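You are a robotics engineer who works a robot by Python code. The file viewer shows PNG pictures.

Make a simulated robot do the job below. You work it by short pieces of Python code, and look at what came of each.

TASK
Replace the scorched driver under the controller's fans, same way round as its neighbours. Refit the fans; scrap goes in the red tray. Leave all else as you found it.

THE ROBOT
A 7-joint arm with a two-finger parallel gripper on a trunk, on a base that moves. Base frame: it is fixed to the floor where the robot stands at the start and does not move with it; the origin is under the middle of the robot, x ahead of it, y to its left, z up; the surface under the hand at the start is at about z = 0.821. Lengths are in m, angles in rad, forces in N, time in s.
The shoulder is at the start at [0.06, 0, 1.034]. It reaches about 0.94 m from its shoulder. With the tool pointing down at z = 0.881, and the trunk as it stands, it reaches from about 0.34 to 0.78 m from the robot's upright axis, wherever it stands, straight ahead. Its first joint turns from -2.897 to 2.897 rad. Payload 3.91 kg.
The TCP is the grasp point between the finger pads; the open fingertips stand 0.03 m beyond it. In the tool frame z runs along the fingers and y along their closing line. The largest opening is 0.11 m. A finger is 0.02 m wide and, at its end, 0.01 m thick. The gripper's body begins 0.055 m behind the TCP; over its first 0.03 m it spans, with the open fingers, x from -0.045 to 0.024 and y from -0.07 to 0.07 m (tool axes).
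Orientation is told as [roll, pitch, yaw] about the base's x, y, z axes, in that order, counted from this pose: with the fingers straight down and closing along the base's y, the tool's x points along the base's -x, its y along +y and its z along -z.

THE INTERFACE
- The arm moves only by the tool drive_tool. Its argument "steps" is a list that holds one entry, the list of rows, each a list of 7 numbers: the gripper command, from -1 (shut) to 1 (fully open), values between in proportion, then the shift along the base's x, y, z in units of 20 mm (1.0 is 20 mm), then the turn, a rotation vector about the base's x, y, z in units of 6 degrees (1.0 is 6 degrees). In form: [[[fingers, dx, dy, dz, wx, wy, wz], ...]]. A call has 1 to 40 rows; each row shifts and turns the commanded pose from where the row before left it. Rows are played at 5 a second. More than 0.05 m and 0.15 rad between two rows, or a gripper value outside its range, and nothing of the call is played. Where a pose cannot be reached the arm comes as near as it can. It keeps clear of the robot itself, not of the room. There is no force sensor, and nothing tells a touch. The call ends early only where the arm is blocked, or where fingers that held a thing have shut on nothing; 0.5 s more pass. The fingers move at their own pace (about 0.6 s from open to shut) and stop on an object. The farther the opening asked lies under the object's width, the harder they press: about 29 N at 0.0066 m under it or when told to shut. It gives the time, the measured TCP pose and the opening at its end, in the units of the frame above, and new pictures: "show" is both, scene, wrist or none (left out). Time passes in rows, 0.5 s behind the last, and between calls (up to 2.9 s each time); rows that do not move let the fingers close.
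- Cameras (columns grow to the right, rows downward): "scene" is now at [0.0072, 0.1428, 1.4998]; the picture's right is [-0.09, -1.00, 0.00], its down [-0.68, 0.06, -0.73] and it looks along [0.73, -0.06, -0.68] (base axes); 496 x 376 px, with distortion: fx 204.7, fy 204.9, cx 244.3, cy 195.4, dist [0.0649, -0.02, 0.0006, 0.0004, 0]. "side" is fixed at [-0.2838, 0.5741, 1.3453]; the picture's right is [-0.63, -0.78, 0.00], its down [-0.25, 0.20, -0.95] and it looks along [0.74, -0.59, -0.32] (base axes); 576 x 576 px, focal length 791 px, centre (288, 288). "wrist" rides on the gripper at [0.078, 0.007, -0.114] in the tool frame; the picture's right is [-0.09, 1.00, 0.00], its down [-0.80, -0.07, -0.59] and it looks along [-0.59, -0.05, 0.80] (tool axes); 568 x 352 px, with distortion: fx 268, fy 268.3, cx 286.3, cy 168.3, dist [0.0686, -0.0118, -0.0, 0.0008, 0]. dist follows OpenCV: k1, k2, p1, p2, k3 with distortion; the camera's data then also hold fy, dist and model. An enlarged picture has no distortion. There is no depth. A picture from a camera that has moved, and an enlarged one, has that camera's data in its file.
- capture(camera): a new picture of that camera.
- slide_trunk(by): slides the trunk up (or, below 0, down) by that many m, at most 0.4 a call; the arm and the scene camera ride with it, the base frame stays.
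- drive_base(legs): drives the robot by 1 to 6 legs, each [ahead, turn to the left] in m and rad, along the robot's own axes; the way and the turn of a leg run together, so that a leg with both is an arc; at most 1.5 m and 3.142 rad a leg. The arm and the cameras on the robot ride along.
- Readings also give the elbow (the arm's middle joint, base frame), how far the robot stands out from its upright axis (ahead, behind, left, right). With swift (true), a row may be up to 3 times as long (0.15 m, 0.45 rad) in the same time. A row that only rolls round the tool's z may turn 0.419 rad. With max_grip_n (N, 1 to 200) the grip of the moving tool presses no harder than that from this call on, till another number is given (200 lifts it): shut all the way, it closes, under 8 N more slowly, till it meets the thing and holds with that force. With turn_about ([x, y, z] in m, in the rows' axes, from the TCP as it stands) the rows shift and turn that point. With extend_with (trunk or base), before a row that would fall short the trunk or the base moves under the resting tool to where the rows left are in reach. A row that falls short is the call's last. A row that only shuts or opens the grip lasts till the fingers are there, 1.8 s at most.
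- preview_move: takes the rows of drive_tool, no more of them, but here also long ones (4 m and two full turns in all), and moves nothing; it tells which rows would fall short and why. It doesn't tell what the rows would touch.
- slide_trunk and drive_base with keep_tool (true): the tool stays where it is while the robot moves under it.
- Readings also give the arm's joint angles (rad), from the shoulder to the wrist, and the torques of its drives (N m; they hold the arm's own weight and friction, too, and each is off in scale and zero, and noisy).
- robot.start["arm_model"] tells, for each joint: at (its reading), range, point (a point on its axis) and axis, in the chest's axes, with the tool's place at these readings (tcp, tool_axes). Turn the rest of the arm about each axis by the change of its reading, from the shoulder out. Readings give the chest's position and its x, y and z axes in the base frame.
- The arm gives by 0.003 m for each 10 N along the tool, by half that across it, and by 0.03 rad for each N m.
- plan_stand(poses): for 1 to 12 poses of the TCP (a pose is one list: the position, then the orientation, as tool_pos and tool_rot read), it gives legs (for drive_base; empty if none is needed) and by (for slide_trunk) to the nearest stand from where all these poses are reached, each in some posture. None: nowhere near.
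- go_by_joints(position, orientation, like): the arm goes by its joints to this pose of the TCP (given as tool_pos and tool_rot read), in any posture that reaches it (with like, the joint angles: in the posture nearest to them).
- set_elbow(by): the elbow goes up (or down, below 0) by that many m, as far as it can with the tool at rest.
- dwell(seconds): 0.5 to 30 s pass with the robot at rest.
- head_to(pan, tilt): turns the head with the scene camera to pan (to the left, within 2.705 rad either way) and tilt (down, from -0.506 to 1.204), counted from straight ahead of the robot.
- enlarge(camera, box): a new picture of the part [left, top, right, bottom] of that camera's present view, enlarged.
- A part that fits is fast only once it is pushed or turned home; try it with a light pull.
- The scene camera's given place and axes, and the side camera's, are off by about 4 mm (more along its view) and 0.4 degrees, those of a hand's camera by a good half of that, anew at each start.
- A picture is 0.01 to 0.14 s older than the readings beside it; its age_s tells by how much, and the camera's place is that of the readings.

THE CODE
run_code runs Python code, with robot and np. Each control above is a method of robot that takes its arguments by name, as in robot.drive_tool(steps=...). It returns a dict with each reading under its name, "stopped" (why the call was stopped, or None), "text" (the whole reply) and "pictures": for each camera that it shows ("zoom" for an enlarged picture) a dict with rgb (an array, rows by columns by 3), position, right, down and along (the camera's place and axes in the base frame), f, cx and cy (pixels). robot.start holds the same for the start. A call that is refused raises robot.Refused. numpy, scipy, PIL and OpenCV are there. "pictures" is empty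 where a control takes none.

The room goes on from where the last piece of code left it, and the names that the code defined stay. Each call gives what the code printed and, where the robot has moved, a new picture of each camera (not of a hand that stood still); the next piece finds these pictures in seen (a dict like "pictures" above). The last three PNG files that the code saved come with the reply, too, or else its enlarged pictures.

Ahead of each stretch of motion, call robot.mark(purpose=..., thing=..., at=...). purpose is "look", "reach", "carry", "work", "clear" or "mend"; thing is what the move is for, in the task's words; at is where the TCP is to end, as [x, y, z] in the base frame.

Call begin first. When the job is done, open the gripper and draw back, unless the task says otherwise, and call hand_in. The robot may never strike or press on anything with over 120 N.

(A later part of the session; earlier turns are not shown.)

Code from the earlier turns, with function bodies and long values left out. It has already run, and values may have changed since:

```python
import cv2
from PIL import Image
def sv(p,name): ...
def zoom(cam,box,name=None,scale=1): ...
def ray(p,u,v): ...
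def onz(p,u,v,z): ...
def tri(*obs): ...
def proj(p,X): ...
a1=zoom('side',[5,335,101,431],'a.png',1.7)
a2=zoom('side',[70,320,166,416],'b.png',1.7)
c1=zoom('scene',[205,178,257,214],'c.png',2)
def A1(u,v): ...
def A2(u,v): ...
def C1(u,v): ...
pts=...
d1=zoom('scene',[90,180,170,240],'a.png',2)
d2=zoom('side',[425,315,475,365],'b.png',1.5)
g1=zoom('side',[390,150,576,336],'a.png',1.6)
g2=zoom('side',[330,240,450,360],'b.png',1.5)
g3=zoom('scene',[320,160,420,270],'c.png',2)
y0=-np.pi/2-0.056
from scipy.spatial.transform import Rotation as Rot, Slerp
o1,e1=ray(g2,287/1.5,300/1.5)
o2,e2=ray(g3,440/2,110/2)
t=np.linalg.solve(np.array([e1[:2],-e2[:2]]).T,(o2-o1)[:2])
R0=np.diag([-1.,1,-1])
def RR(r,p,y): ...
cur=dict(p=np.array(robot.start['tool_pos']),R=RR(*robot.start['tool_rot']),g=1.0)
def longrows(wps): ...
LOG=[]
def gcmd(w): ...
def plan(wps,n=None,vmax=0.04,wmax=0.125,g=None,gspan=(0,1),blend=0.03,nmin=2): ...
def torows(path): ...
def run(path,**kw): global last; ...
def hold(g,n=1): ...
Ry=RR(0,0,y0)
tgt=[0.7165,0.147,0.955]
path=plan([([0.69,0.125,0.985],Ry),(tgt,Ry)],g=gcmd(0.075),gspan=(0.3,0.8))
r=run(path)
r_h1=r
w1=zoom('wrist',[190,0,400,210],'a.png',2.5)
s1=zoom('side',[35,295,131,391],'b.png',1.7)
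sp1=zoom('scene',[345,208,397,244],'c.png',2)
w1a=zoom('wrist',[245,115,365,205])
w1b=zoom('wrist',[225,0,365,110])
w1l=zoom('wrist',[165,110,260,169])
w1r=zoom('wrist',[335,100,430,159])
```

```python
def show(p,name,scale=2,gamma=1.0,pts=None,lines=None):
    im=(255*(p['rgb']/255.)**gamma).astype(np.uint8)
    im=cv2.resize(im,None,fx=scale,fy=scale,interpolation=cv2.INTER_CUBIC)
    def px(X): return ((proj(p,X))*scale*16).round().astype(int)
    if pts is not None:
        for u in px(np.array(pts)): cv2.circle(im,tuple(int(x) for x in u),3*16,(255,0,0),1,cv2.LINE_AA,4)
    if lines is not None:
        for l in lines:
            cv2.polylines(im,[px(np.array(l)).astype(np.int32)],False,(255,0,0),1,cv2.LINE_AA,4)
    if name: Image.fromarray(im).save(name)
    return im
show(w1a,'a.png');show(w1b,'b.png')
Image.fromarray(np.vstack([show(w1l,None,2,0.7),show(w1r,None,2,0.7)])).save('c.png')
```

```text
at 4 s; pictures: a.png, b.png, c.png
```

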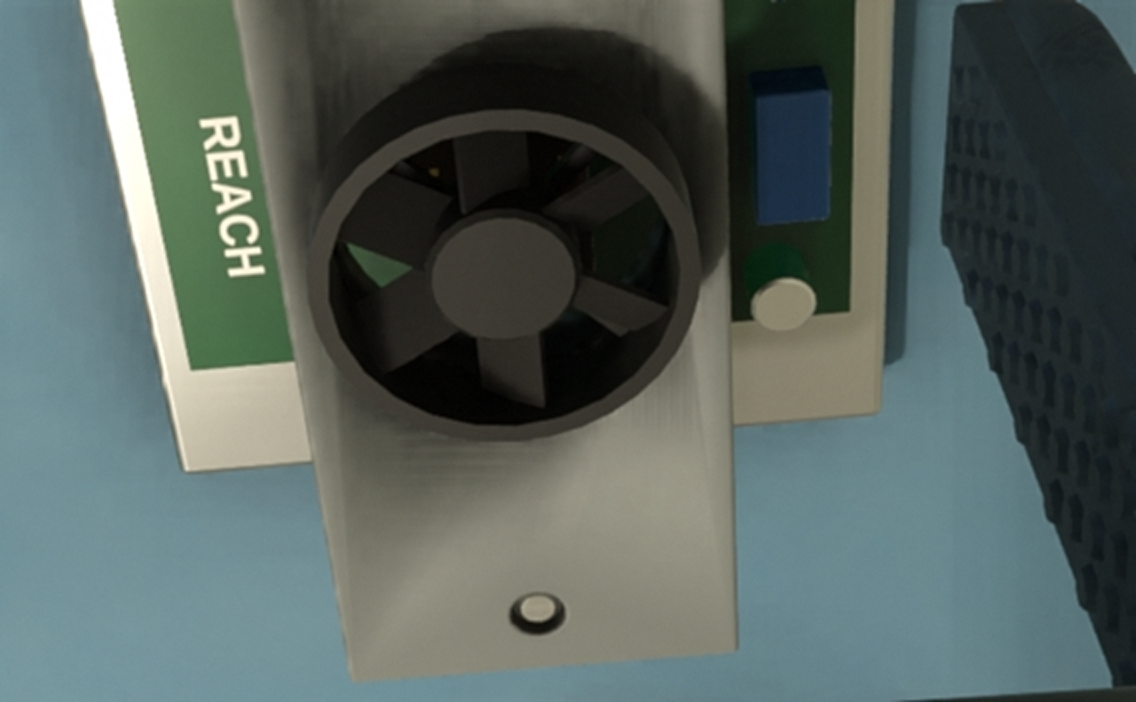

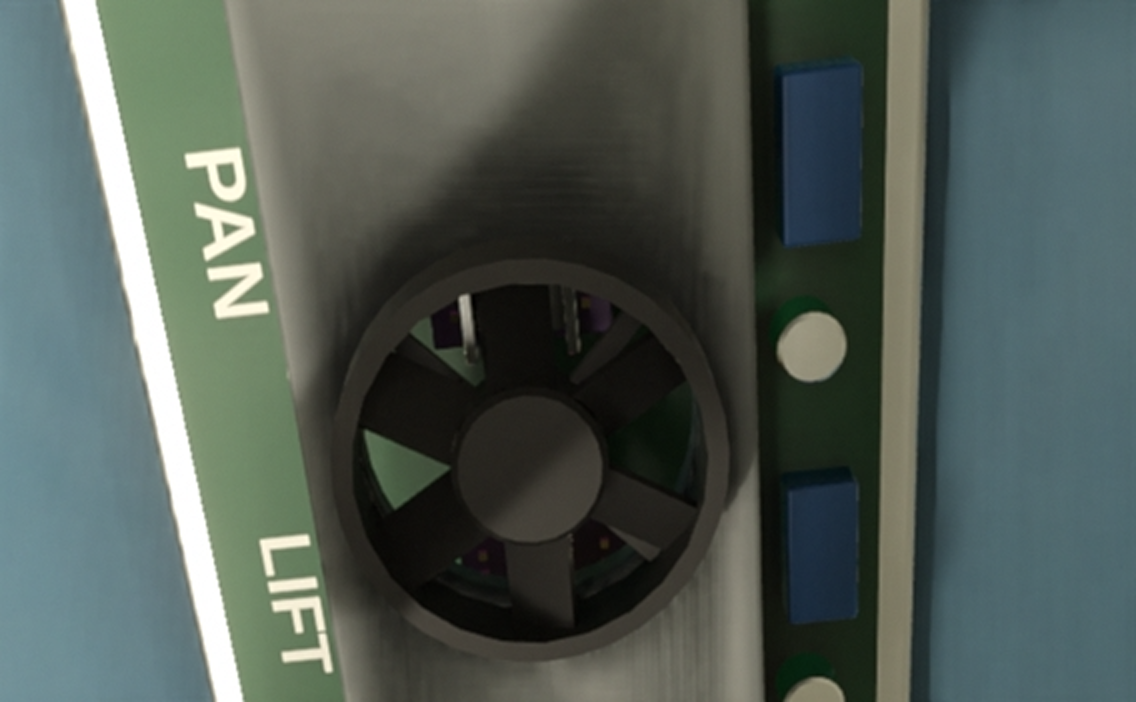

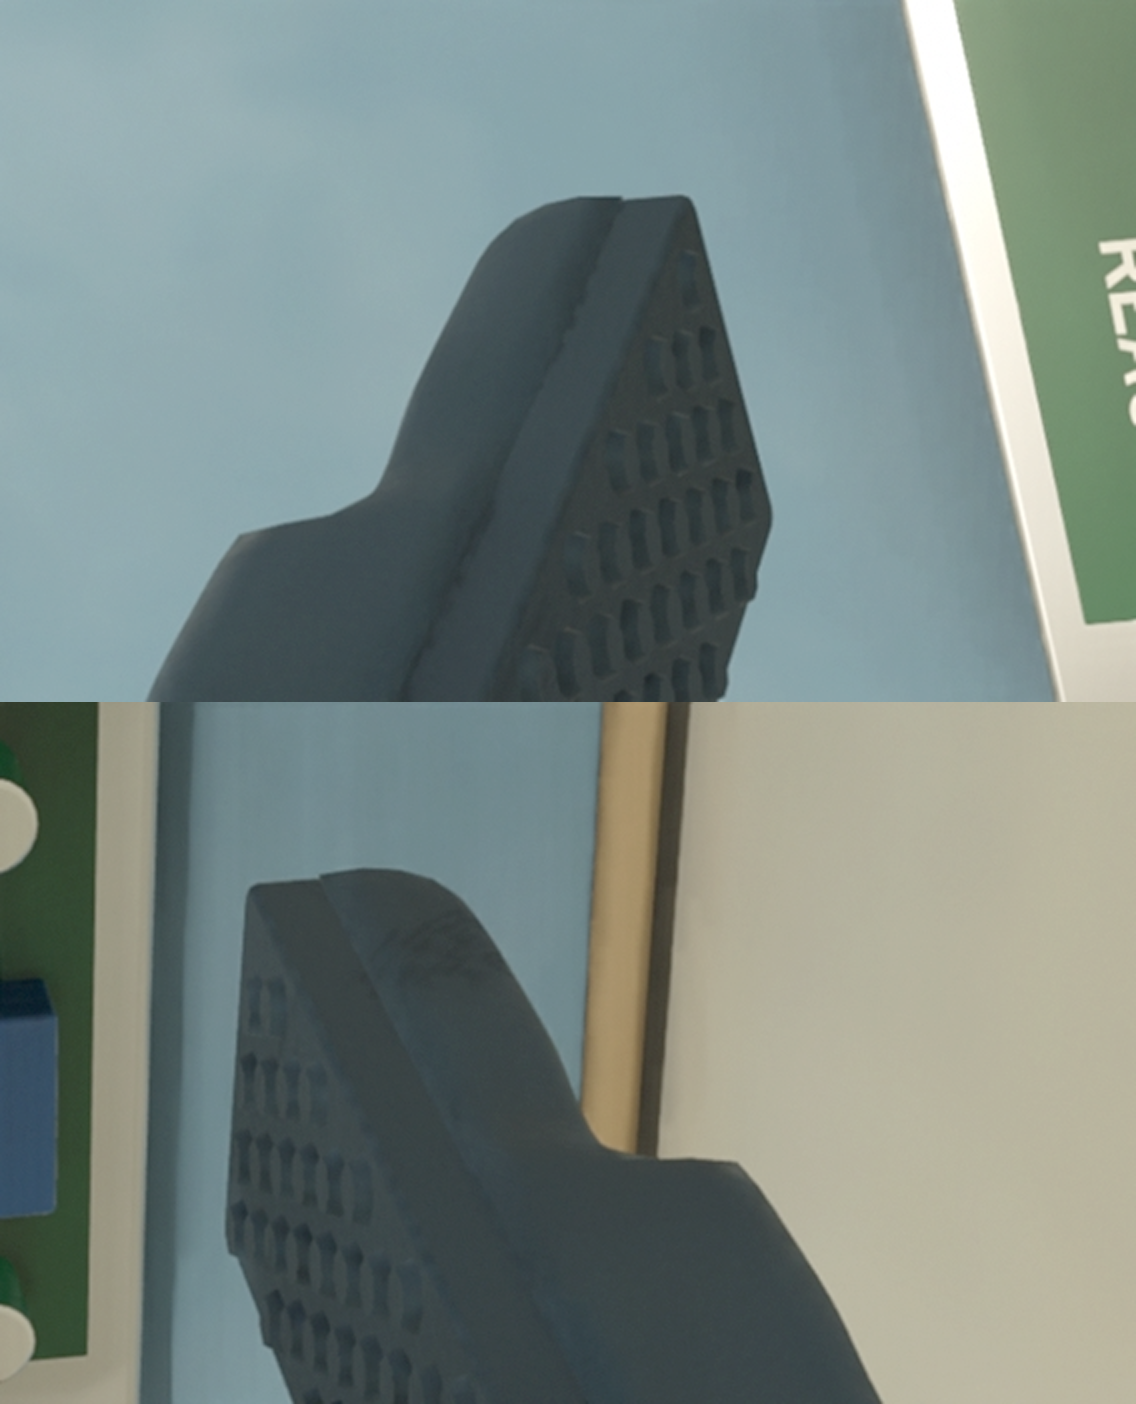

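```python
from scipy.optimize import least_squares
POSE={'s':robot.start,'h1':r_h1}
def toolTR(r): return np.array(r['tool_pos']),RR(*r['tool_rot']).as_matrix()@R0
OBS=[]  # (cam, posekey, pic, u, v, pointname, sigma px)
def ob(cam,pk,p,sc_,d,sig=1.0):
    for k,(u,v) in d.items(): OBS.append((cam,pk,{a:b for a,b in p.items() if a!='rgb'},u/sc_,v/sc_,k,sig))
for k,(oa,oc) in pts.items():
    sg=2.0 if k.startswith(('sock','drv','base')) else 1.0
    ob('side','s',oa[0],1,{k:oa[1:]},sg); ob('scene','s',oc[0],1,{k:oc[1:]},sg)
ob('wrist','h1',w1a,2,dict(holeR=(537,613),barFR=(353,682),barBR=(738,651),pcbFR=(191,370),baseFR=(185,471),hubR=(503,278),pcbBR=(850,312)))
ob('wrist','h1',w1b,2,dict(hubL=(530,469)))
ob('side','s',a1,1.7,dict(hubL=(583,241)));ob('side','s',a2,1.7,dict(hubR=(324,294)))
ob('scene','s',c1,2,dict(hubL=(355,229),hubR=(606,224)))
ob('wrist','h1',w1l,2,{'F+-':(691,196),'F--':(772,517)},2);ob('wrist','h1',w1r,2,{'F++':(249,184),'F-+':(226,538)},2)
ob('side','h1',s1,1.7,{'F++':(262,297),'F-+':(392,267)},1.5)
ob('side','s',g1,1.6,{'F--':(491,764),'F+-':(553,782)},1.5)
ob('wrist','s',robot.start['pictures']['wrist'],1,{'F+-':(193,129),'F--':(202,154),'F++':(386,113),'F-+':(383,141)},1.2)
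ob('scene','s',g3,2,{'F--':(502,590),'F+-':(528,629)},1.5)
# spare
ob('side','s',d2,1.5,dict(spA=(297,430),spB=(493,482),spC=(608,402),hsC=(572,262),hsD=(459,235),pinB=(477,558)),2)
ob('scene','h1',sp1,2,dict(spA=(386,333),spB=(447,406),spC=(558,379),hsC=(565,321),hsD=(522,280),pinB=(446,425)),1)
def bundle():
    names=sorted({o[5] for o in OBS if o[5][0]!='F'}); pk=list(POSE)
    X0=[]
    for n in names:
        oo=[(o[2],o[3],o[4]) for o in OBS if o[5]==n]
        X0.append(tri(*oo)[0] if len(oo)>1 else onz(*oo[0],0.842))
    X0=np.array(X0); npar=18+3+6*len(pk)
    def cam(x,c,k,p):
        i={'side':0,'scene':6,'wrist':12}[c]; M=np.array([p['right'],p['down'],p['along']]).T; o=np.array(p['position'])
        o=o+M@x[i:i+3]; M=M@Rot.from_rotvec(x[i+3:i+6]).as_matrix()
        if c=='wrist' and k in pk:
            j=21+6*pk.index(k); T=np.array(POSE[k]['tool_pos']); D=Rot.from_rotvec(x[j+3:j+6]).as_matrix()
            o=T+x[j:j+3]+D@(o-T); M=D@M
        q=dict(p);q.update(position=o,right=M[:,0],down=M[:,1],along=M[:,2]);return q
    def tool(x,k):
        j=21+6*pk.index(k);T,R=toolTR(POSE[k]);return T+x[j:j+3],Rot.from_rotvec(x[j+3:j+6]).as_matrix()@R
    def res(x):
        X=x[npar:].reshape(-1,3);out=[];cc={}
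        for c,k,p,u,v,n,sg in OBS:
            if n[0]=='F':
                T,R=tool(x,k);sx=1 if n[1]=='+' else -1;sy=1 if n[2]=='+' else -1
                Y=T+R@np.array([sx*(0.0098+x[18]),sy*(POSE[k]['grip_width']/2+x[19]),0.03+x[20]])
            else: Y=X[names.index(n)]
            key=(c,k,p['f'],p['cx'],p['cy'])
            if key not in cc: cc[key]=cam(x,c,k,p)
            out+=list((proj(cc[key],Y)[0]-[u,v])/sg)
        sig=np.r_[[.003,.003,.005],[.005]*3,[.003,.003,.005],[.005]*3,[.002,.002,.003],[.003]*3,.0005,.0003,.0005,([.0004]*3+[.001]*3)*len(pk)]
        out+=list(x[:npar]/sig); out+=list(((X-X0)/0.05).ravel())
        for grp in LEVEL:
            z=np.array([X[names.index(n)][2] for n in grp if n in names]); out+=list((z-z.mean())/0.0002)
        return np.array(out)
    s=least_squares(res,np.r_[np.zeros(npar),X0.ravel()],x_scale=0.001,loss='soft_l1',f_scale=2)
    x=s.x;X=dict(zip(names,x[npar:].reshape(-1,3)))
    rr=res(x)[:2*len(OBS)].reshape(-1,2)
    print('rms',np.sqrt((rr**2).mean()),'bad',[(o[0],o[1],o[5],e.round(1)) for o,e in zip(OBS,rr) if np.abs(e).max()>2.5])
    print('side',x[:6],'\nscene',x[6:12],'\nwrist',x[12:18],'\nfinger',x[18:21])
    for k in pk: print(k,x[21+6*pk.index(k):27+6*pk.index(k)])
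    return X,(lambda c,p,k=None:cam(x,c,k,p)),(lambda k:tool(x,k))
LEVEL=[['holeL','holeR','barFL','barBL','barFR','barBR'],['barFLb','barFRb'],['pcbFL','pcbFR','pcbBR'],['hubL','hubR'],['spA','spB','spC']]
X,CAM,TOOL=bundle()
for k,v in X.items(): print(k,v)
```

```text
rms 0.5095712198374001 bad [('side', 's', 'spB', array([-2.6,  0.1])), ('scene', 'h1', 'spB', array([3. , 1.3]))]
side [-0.0005  0.0012  0.0059 -0.0007  0.0033  0.    ] 
scene [ 0.0028  0.0002 -0.0021  0.0019  0.0015 -0.0031] 
wrist [-0.0015 -0.0038  0.0005  0.0011 -0.0013  0.0003] 
finger [-0.0002  0.0004 -0.0002]
s [ 0.     -0.      0.0001 -0.      0.      0.    ]
h1 [-0.      0.0001 -0.0001  0.     -0.     -0.0003]
barBL [0.7476 0.2336 0.8791]
barBR [0.7401 0.0483 0.8791]
barFL [0.6998 0.2355 0.8791]
barFLb [0.7005 0.2355 0.8707]
barFR [0.6927 0.0501 0.879 ]
barFRb [0.6928 0.0503 0.8707]
baseFL [0.6753 0.2378 0.8316]
baseFR [0.6673 0.0496 0.8315]
drvM_FL [0.7104 0.1544 0.8515]
drvM_FR [0.7102 0.1297 0.8508]
holeL [0.7238 0.2257 0.8791]
holeR [0.7166 0.0581 0.8791]
hsC [ 0.5011 -0.4287  0.8498]
hsD [ 0.5125 -0.4257  0.8499]
hubL [0.7213 0.1718 0.8883]
hubR [0.7188 0.1121 0.8882]
pcbBR [0.7609 0.068  0.8385]
pcbFL [0.6793 0.2154 0.8385]
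pcbFR [0.6736 0.0719 0.8385]
pinB [ 0.4953 -0.4103  0.8255]
sockM_FLb [0.71   0.1542 0.8397]
sockM_FRb [0.7098 0.1305 0.8391]
sockR_FLb [0.7085 0.1082 0.8395]
sockR_FRb [0.7072 0.085  0.8393]
spA [ 0.5116 -0.4018  0.8359]
spB [ 0.4914 -0.4055  0.8359]
spC [ 0.4972 -0.431   0.8359]
at 4 s; pictures: none, as the robot has not moved
```

```python
yc=-np.pi/2-0.041
Ry=RR(0,0,yc)
tgt=[0.7197,0.1415,0.902]
robot.mark(purpose='reach',thing="the controller's fans",at=tgt)
r=run(plan([([0.7197,0.1415,0.925],Ry),(tgt,Ry)],n=6,g=gcmd(0.062),blend=0.01))
r_h2=r
w2=zoom('wrist',[190,0,400,210]); s2=zoom('side',[35,325,131,421]); w2a=zoom('wrist',[225,100,385,210]);
show(w2,'a.png',2.5);show(w2a,'b.png',2.5,0.8);show(s2,'c.png',1.7)
```

```text
t 6.3 stopped None 
 cmd [0.7197 0.1415 0.902 ] [ 0.      0.     -1.6118] 
 got [0.72, 0.1422, 0.9027] [0.0, 0.001, -1.611] w 0.0612 
 q [-0.347, 1.007, -0.305, 0.986, 0.281, 1.182, 1.682] tau [-0.02, -25.48, -1.3, -7.22, 0.12, -0.01, -0.07] chest [-0.0007, 0.0003, 1.0334]
at 6 s; pictures: scene, wrist, side, a.png, b.png, c.png
```

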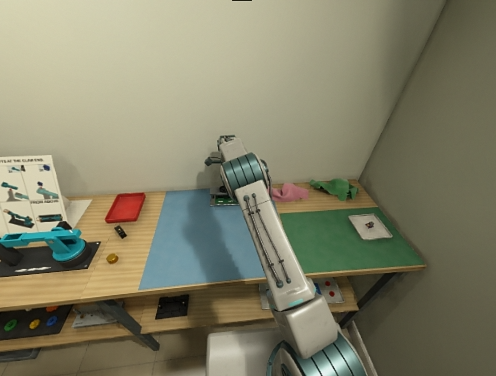

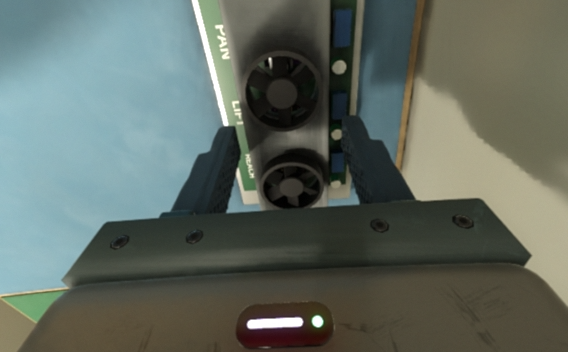

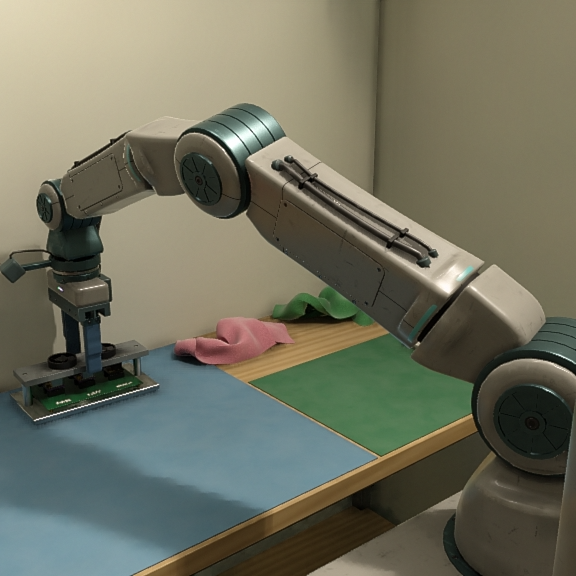

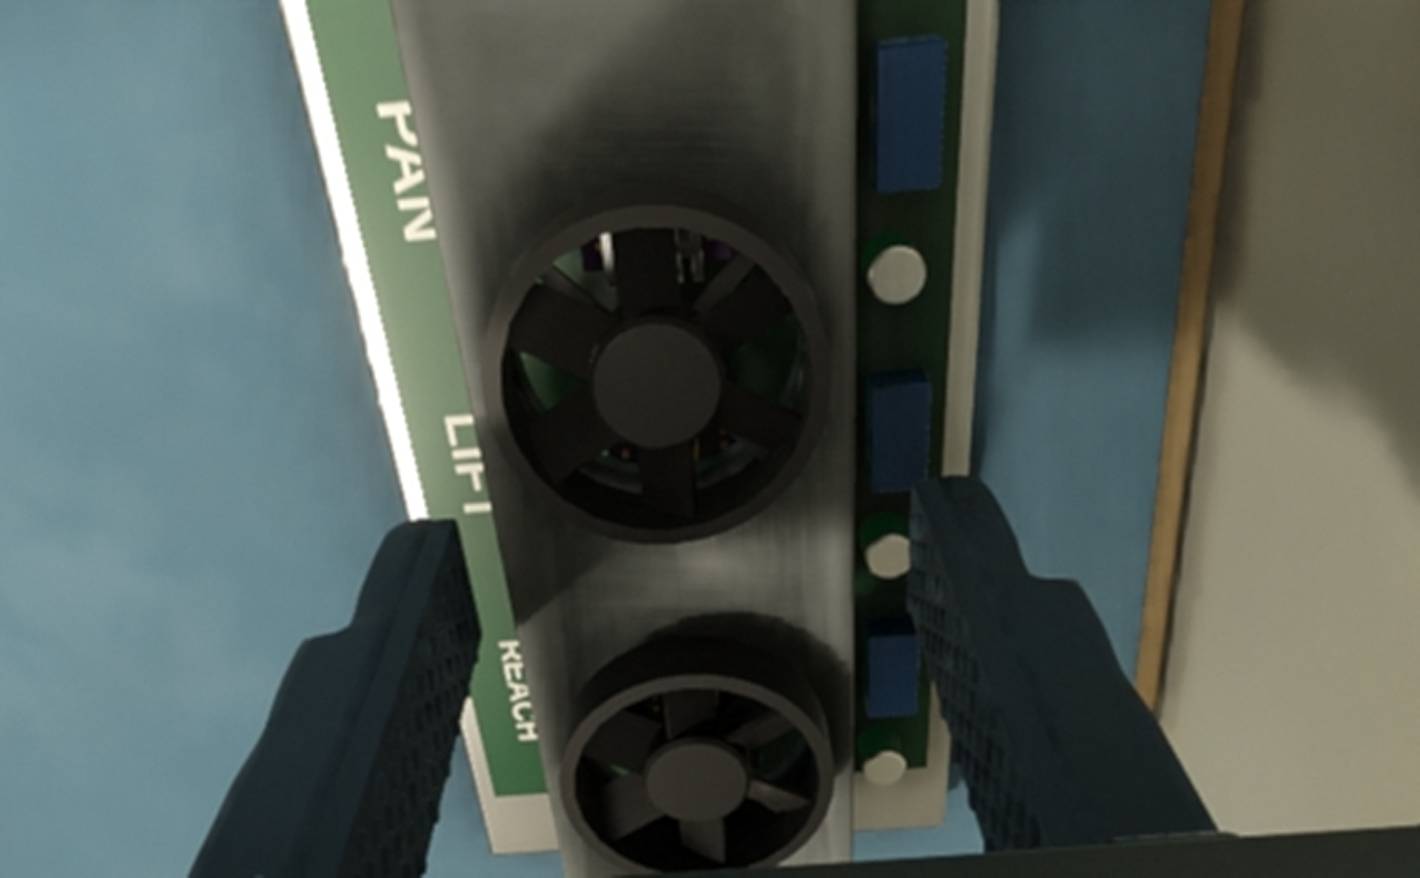

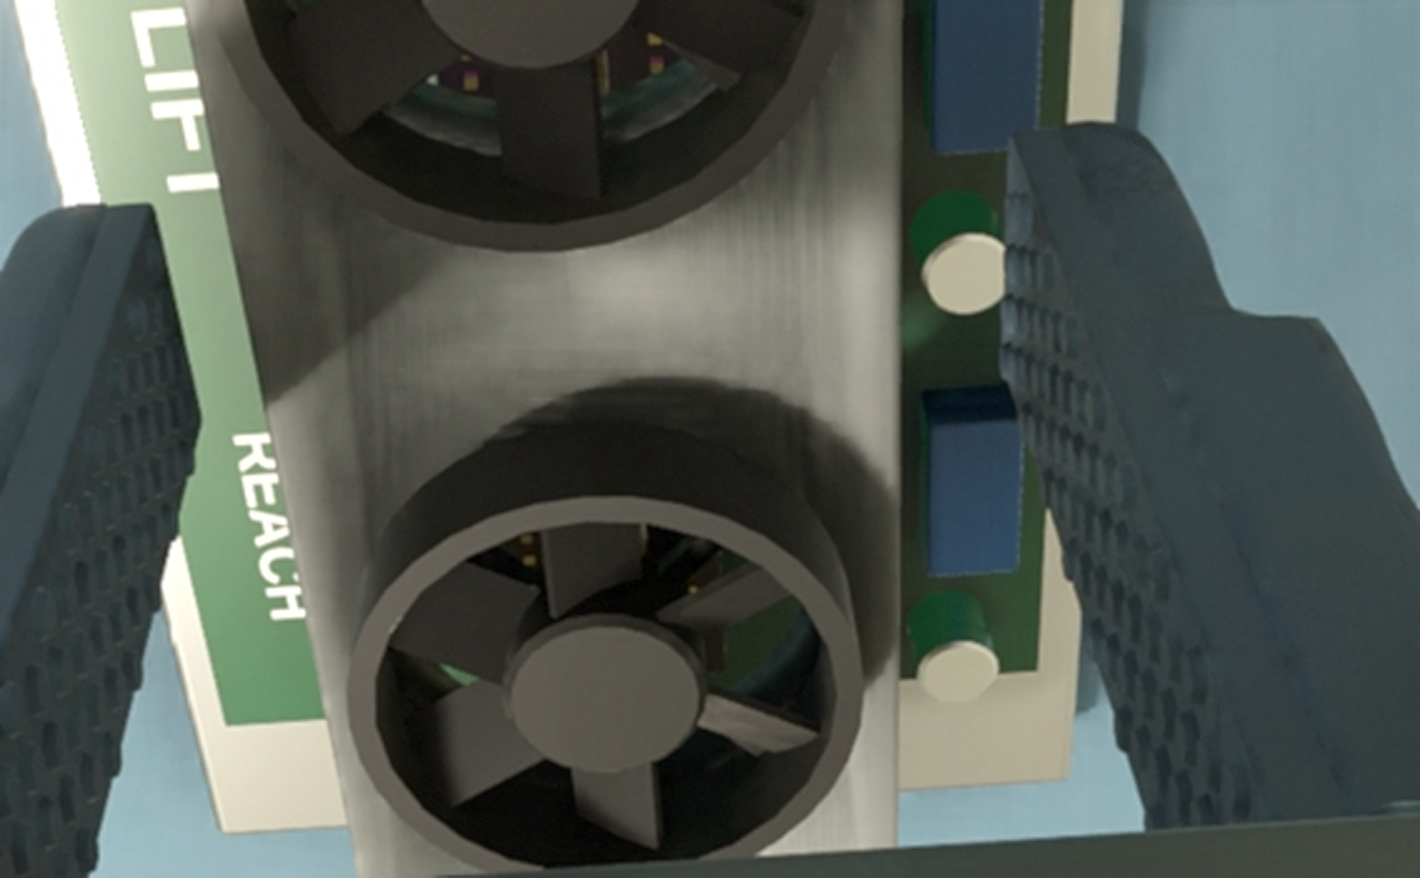

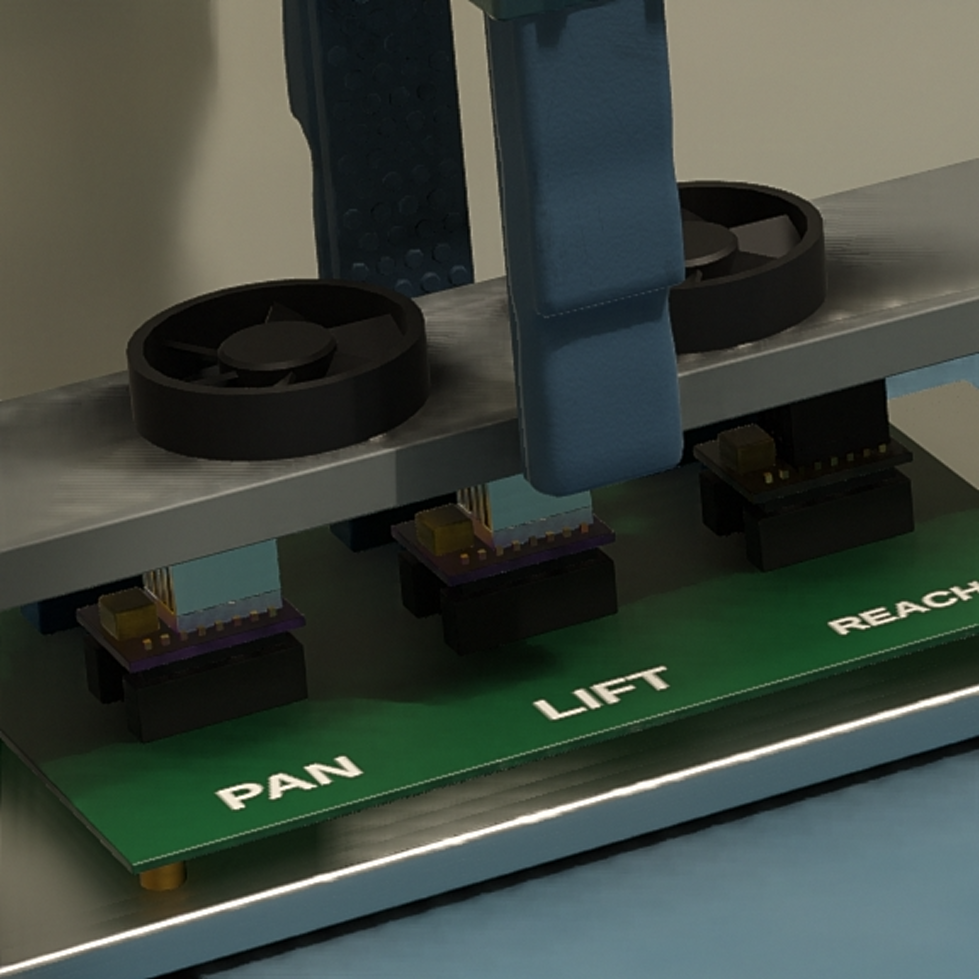

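```python
POSE['h2']=r_h2
ob('wrist','h2',w2,2.5,dict(hubL=(656,384),cap1=(897,275),cap3=(884,768)))
ob('wrist','h2',w2a,2.5,{'hubR':(606,698),'pcbFR':(226,726),'pcbBR':(1036,670),'baseFR':(221,832),'cap3':(958,671)})
ob('wrist','h2',w2a,2.5,{'F+-':(152,204),'F--':(201,420),'F++':(1009,134),'F-+':(1001,367)},1.5)
ob('wrist','h1',w1b,2,dict(cap1=(812,346)));ob('wrist','h1',w1a,2,dict(cap3=(784,304)))
X,CAM,TOOL=bundle()
T,R=TOOL('h2')
for k in ['holeL','holeR','hubL','hubR','barFL','barBL','barFR','barBR','barFLb','barFRb','cap1','pcbFR']: print(k,X[k],R.T@(X[k]-T))
cw=CAM('wrist',w2,'h2')
for uv in [(390,0),(516,620),(563,870),(858,0),(855,450),(853,850)]:
    Y=onz(cw,uv[0]/2.5,uv[1]/2.5,X['holeL'][2]);print(uv,R.T@(Y-T))
```

```text
rms 0.9327612424760964 bad [('side', 's', 'spB', array([-2.6,  0.1])), ('scene', 'h1', 'spB', array([3. , 1.3])), ('wrist', 'h2', 'F+-', array([-3.1, -3.8])), ('wrist', 'h2', 'F--', array([-2.8, -2.4])), ('wrist', 'h2', 'F++', array([-3.9, -3.4])), ('wrist', 'h2', 'F-+', array([-3.8, -4.1]))]
side [-0.0005  0.0013  0.0048 -0.0007  0.0031 -0.0002] 
scene [ 0.0025  0.     -0.0029  0.0015  0.0012 -0.0036] 
wrist [-0.0019 -0.004   0.0001  0.0015 -0.0008  0.0004] 
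finger [-0.0001  0.0005 -0.0001]
s [ 0.     -0.      0.0001 -0.      0.      0.    ]
h1 [-0.0001  0.0005 -0.0001 -0.0002  0.0003 -0.0003]
h2 [ 0.     -0.0004  0.      0.0002 -0.0003  0.0001]
holeL [0.7235 0.2265 0.8791] [0.0847 0.0001 0.0237]
holeR [0.7164 0.0588 0.8791] [-0.0831 -0.0003  0.0235]
hubL [0.7211 0.1726 0.8883] [ 0.0308 -0.0002  0.0145]
hubR [0.7187 0.1128 0.8881] [-0.0291 -0.0001  0.0145]
barFL [0.6994 0.2362 0.8791] [ 0.0935 -0.0244  0.0237]
barBL [0.7473 0.2344 0.8791] [0.0936 0.0235 0.0238]
barFR [0.6925 0.0507 0.879 ] [-0.0921 -0.0239  0.0236]
barBR [0.7399 0.0489 0.8791] [-0.092   0.0236  0.0235]
barFLb [0.7001 0.2363 0.8707] [ 0.0936 -0.0237  0.0321]
barFRb [0.6925 0.051  0.8707] [-0.0919 -0.0238  0.0319]
cap1 [0.7547 0.1693 0.848 ] [0.0288 0.0335 0.0547]
pcbFR [0.6733 0.0725 0.8386] [-0.0712 -0.0439  0.0641]
(390, 0) [ 0.0702 -0.0237  0.0237]
(516, 620) [-0.0047 -0.0236  0.0236]
(563, 870) [-0.0538 -0.0241  0.0235]
(858, 0) [0.066  0.0238 0.0237]
(855, 450) [0.0168 0.0237 0.0236]
(853, 850) [-0.0534  0.0238  0.0235]
at 6 s; pictures: none, as the robot has not moved
```

```python
for rr_,p in ((robot.start,robot.start['pictures']['wrist']),(r_h1,w1),(r_h1,w1a),(r_h2,w2),(r_h2,w2a),(r_h2,seen['wrist'])):
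    T,R=toolTR(rr_);print(R.T@(p['position']-T),R.T@p['right'],R.T@p['along'])
robot.mark(purpose='reach',thing="the controller's fans",at=list(cur['p']))
r=run(hold(-1.0,2)); r_g1=r; bar_cmd=(cur['p'].copy(),cur['R'])
w3=zoom('wrist',[190,0,400,210]); w3a=zoom('wrist',[225,100,385,210]); s3=zoom('side',[0,300,170,470])
s3l=zoom('side',[5,335,101,431]);s3r=zoom('side',[70,320,166,416])
show(w3,'a.png',2);show(s3,'b.png',1.5)
```

```text
[ 0.0767  0.0063 -0.1138] [-0.088   0.9961 -0.0015] [-0.5926 -0.0511  0.804 ]
[ 0.0768  0.0066 -0.1141] [-0.0865  0.9962  0.0001] [-0.5918 -0.0516  0.8044]
[ 0.0768  0.0066 -0.1141] [-0.0865  0.9962  0.0001] [-0.5918 -0.0516  0.8044]
[ 0.0758  0.0079 -0.1149] [-0.0872  0.9962  0.0004] [-0.5915 -0.0521  0.8047]
[ 0.0758  0.0079 -0.1149] [-0.0872  0.9962  0.0004] [-0.5915 -0.0521  0.8047]
[ 0.0758  0.0079 -0.1149] [-0.0872  0.9962  0.0004] [-0.5915 -0.0521  0.8047]
t 7.5 stopped None 
 cmd [0.7197 0.1415 0.902 ] [ 0.      0.     -1.6118] 
 got [0.719, 0.141, 0.9022] [-0.002, 0.001, -1.609] w 0.0472 
 q [-0.349, 1.005, -0.305, 0.99, 0.281, 1.183, 1.682] tau [0.0, -26.53, -1.72, -8.28, 0.08, -0.25, -0.05] chest [-0.0007, 0.0005, 1.0334]
at 8 s; pictures: scene, wrist, side, a.png, b.png
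```

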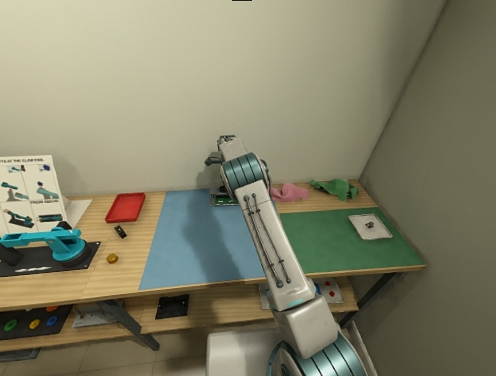

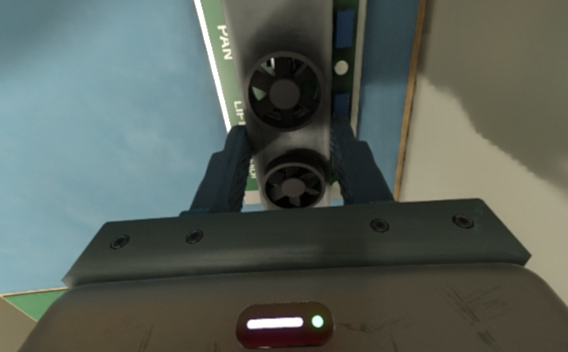

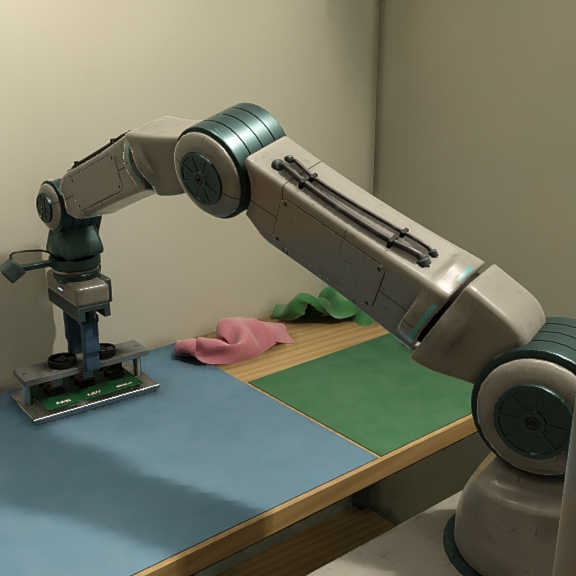

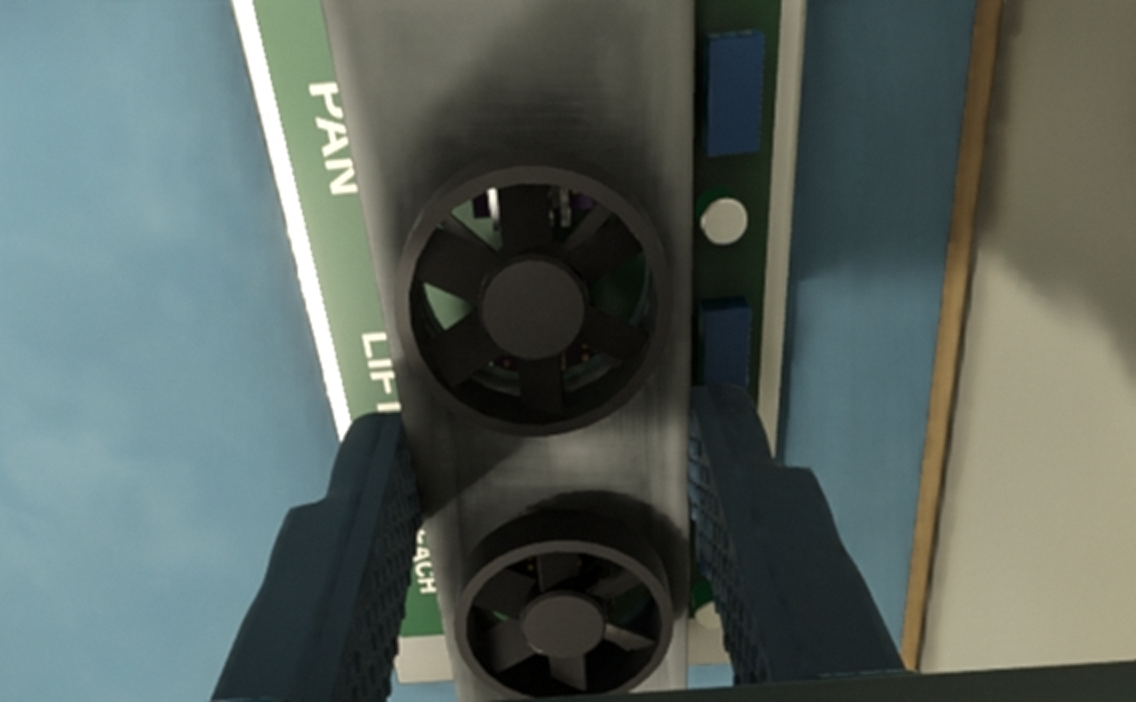

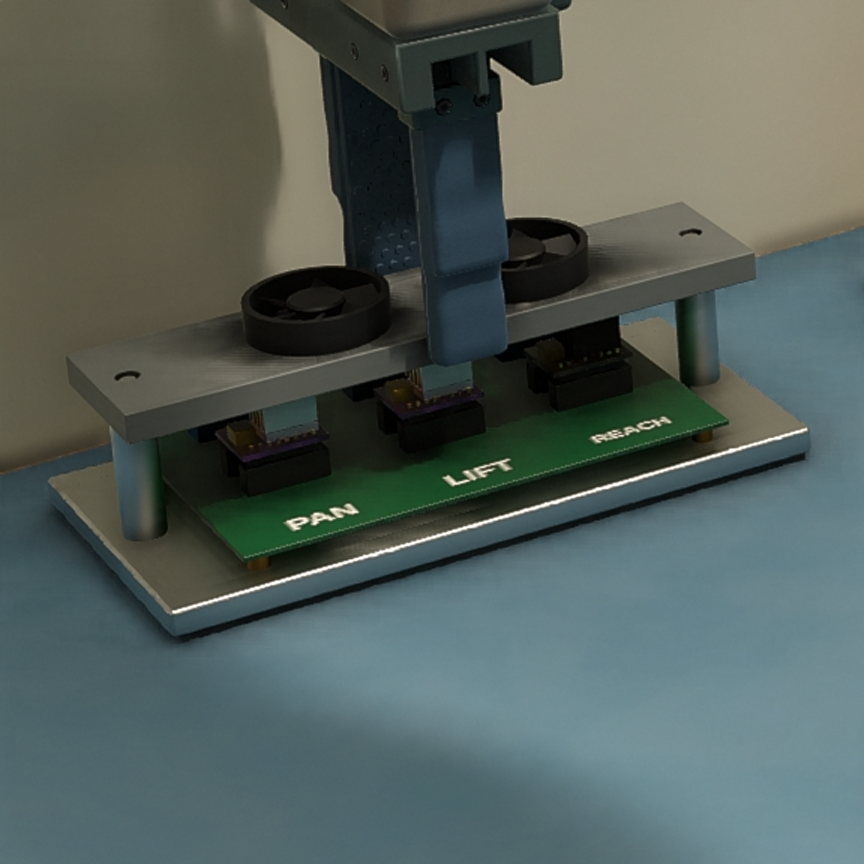

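```python
tgt=[0.7190,0.1413,0.932]
robot.mark(purpose='carry',thing="the controller's fans",at=tgt)
path=[(np.array([0.7190,0.1413,z]),Ry,-1.0) for z in (0.9035,0.9065,0.911,0.917,0.925,0.932)]
r=run(path); r_l1=r
w4=zoom('wrist',[190,0,400,210]); s4=zoom('side',[0,300,170,470])
s4l=zoom('side',[5,335,101,431]);s4r=zoom('side',[70,320,166,416])
show(w4,'a.png',2);show(s4l,'b.png',1.7);show(s4r,'c.png',1.7,0.75)
```

```text
t 9.9 stopped None 
 cmd [0.719  0.1413 0.932 ] [ 0.      0.     -1.6118] 
 got [0.7181, 0.1415, 0.9321] [-0.002, 0.001, -1.609] w 0.0472 
 q [-0.349, 0.974, -0.311, 0.963, 0.274, 1.241, 1.689] tau [0.12, -24.57, -1.44, -7.8, 0.07, -0.09, -0.02] chest [-0.0008, 0.0005, 1.0334]
at 10 s; pictures: scene, wrist, side, a.png, b.png, c.png
```

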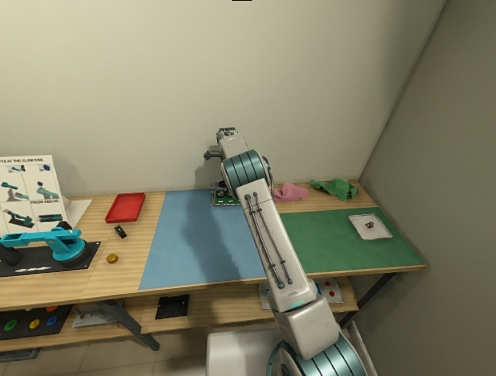

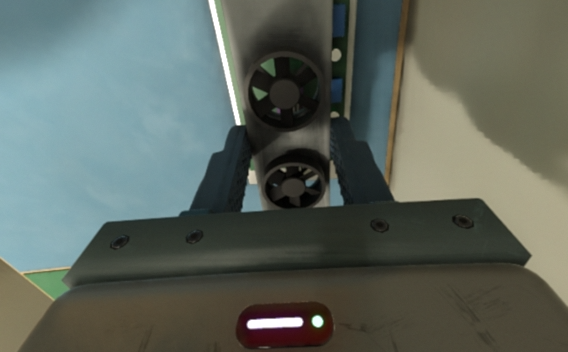

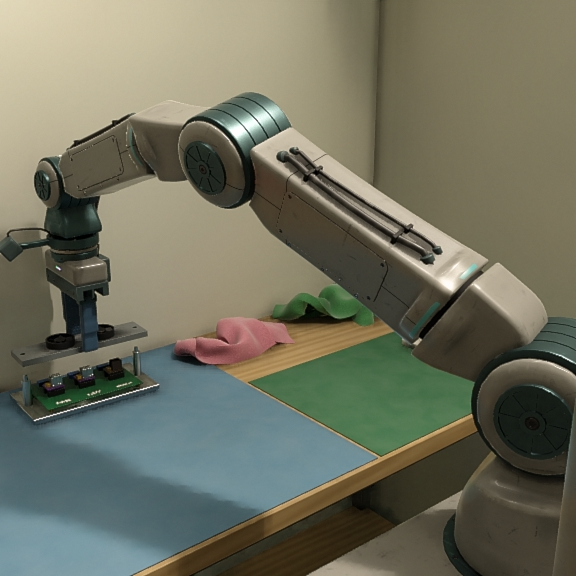

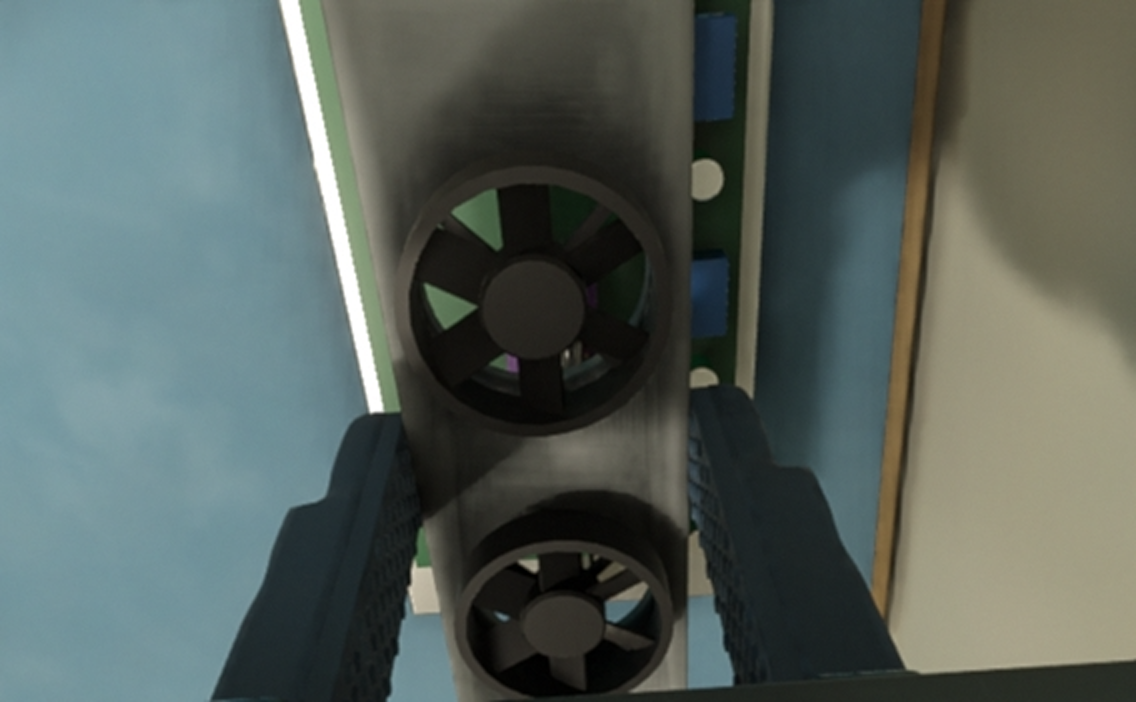

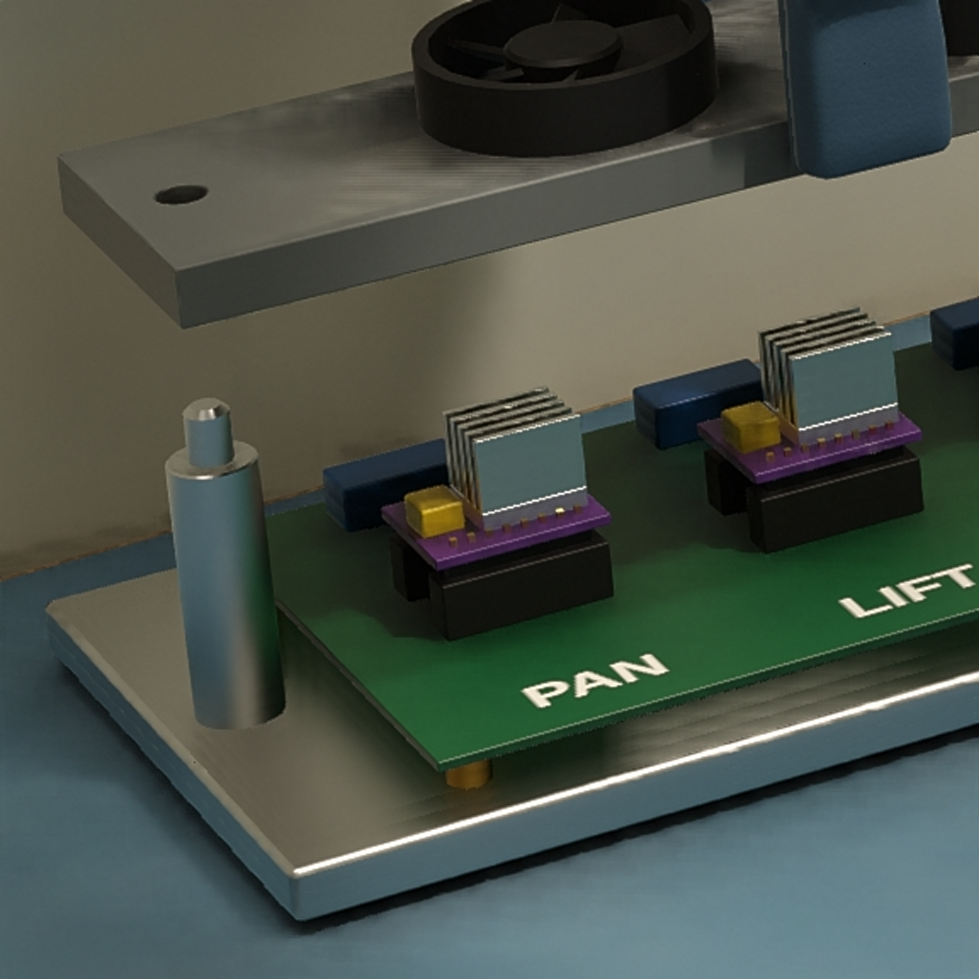

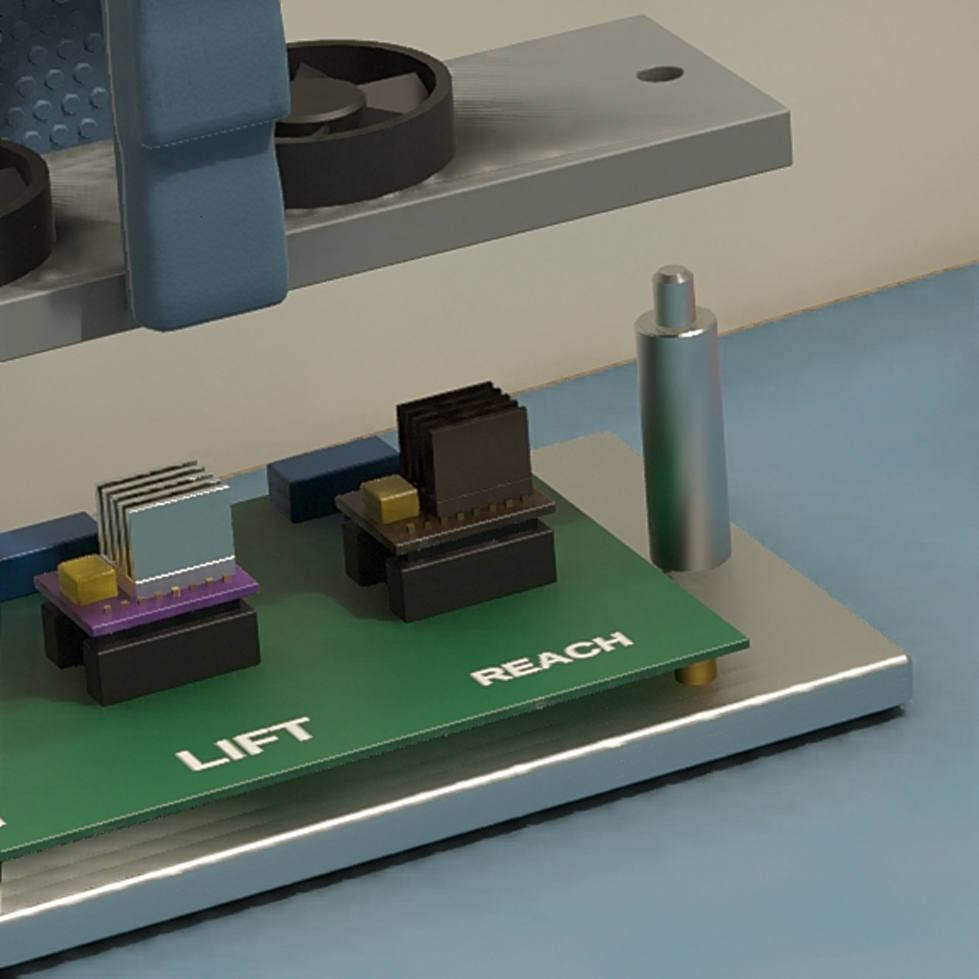

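```python
park=np.array([0.585,0.1413,0.8527])
robot.mark(purpose='carry',thing="the controller's fans",at=list(park))
path=plan([([0.64,0.1413,0.93],Ry),([0.585,0.1413,0.90],Ry),(park+[0,0,0.003],Ry)],n=10,blend=0.025)+[(park,Ry,-1.0)]
r=run(path); r_p=r
print(proj(seen['side'],park-[0,0,0.03]))
w5=zoom('wrist',[190,0,400,210]); u,v=proj(seen['side'],park-[0,0,0.03])[0]
s5=zoom('side',[int(u-85),int(v-85),int(u+85),int(v+85)])
show(w5,'a.png',2);show(s5,'b.png',1.7)
```

```text
t 12.4 stopped None 
 cmd [0.585  0.1413 0.8527] [ 0.      0.     -1.6118] 
 got [0.5842, 0.1427, 0.8547] [-0.002, 0.001, -1.611] w 0.0472 
 q [-0.473, 0.744, -0.293, 1.682, 0.293, 0.759, 1.649] tau [0.26, -20.29, -1.75, -5.42, -0.09, 0.03, -0.11] chest [-0.0009, 0.0005, 1.0334]
[[134.1382 430.5865]]
at 12 s; pictures: scene, wrist, side, a.png, b.png
```

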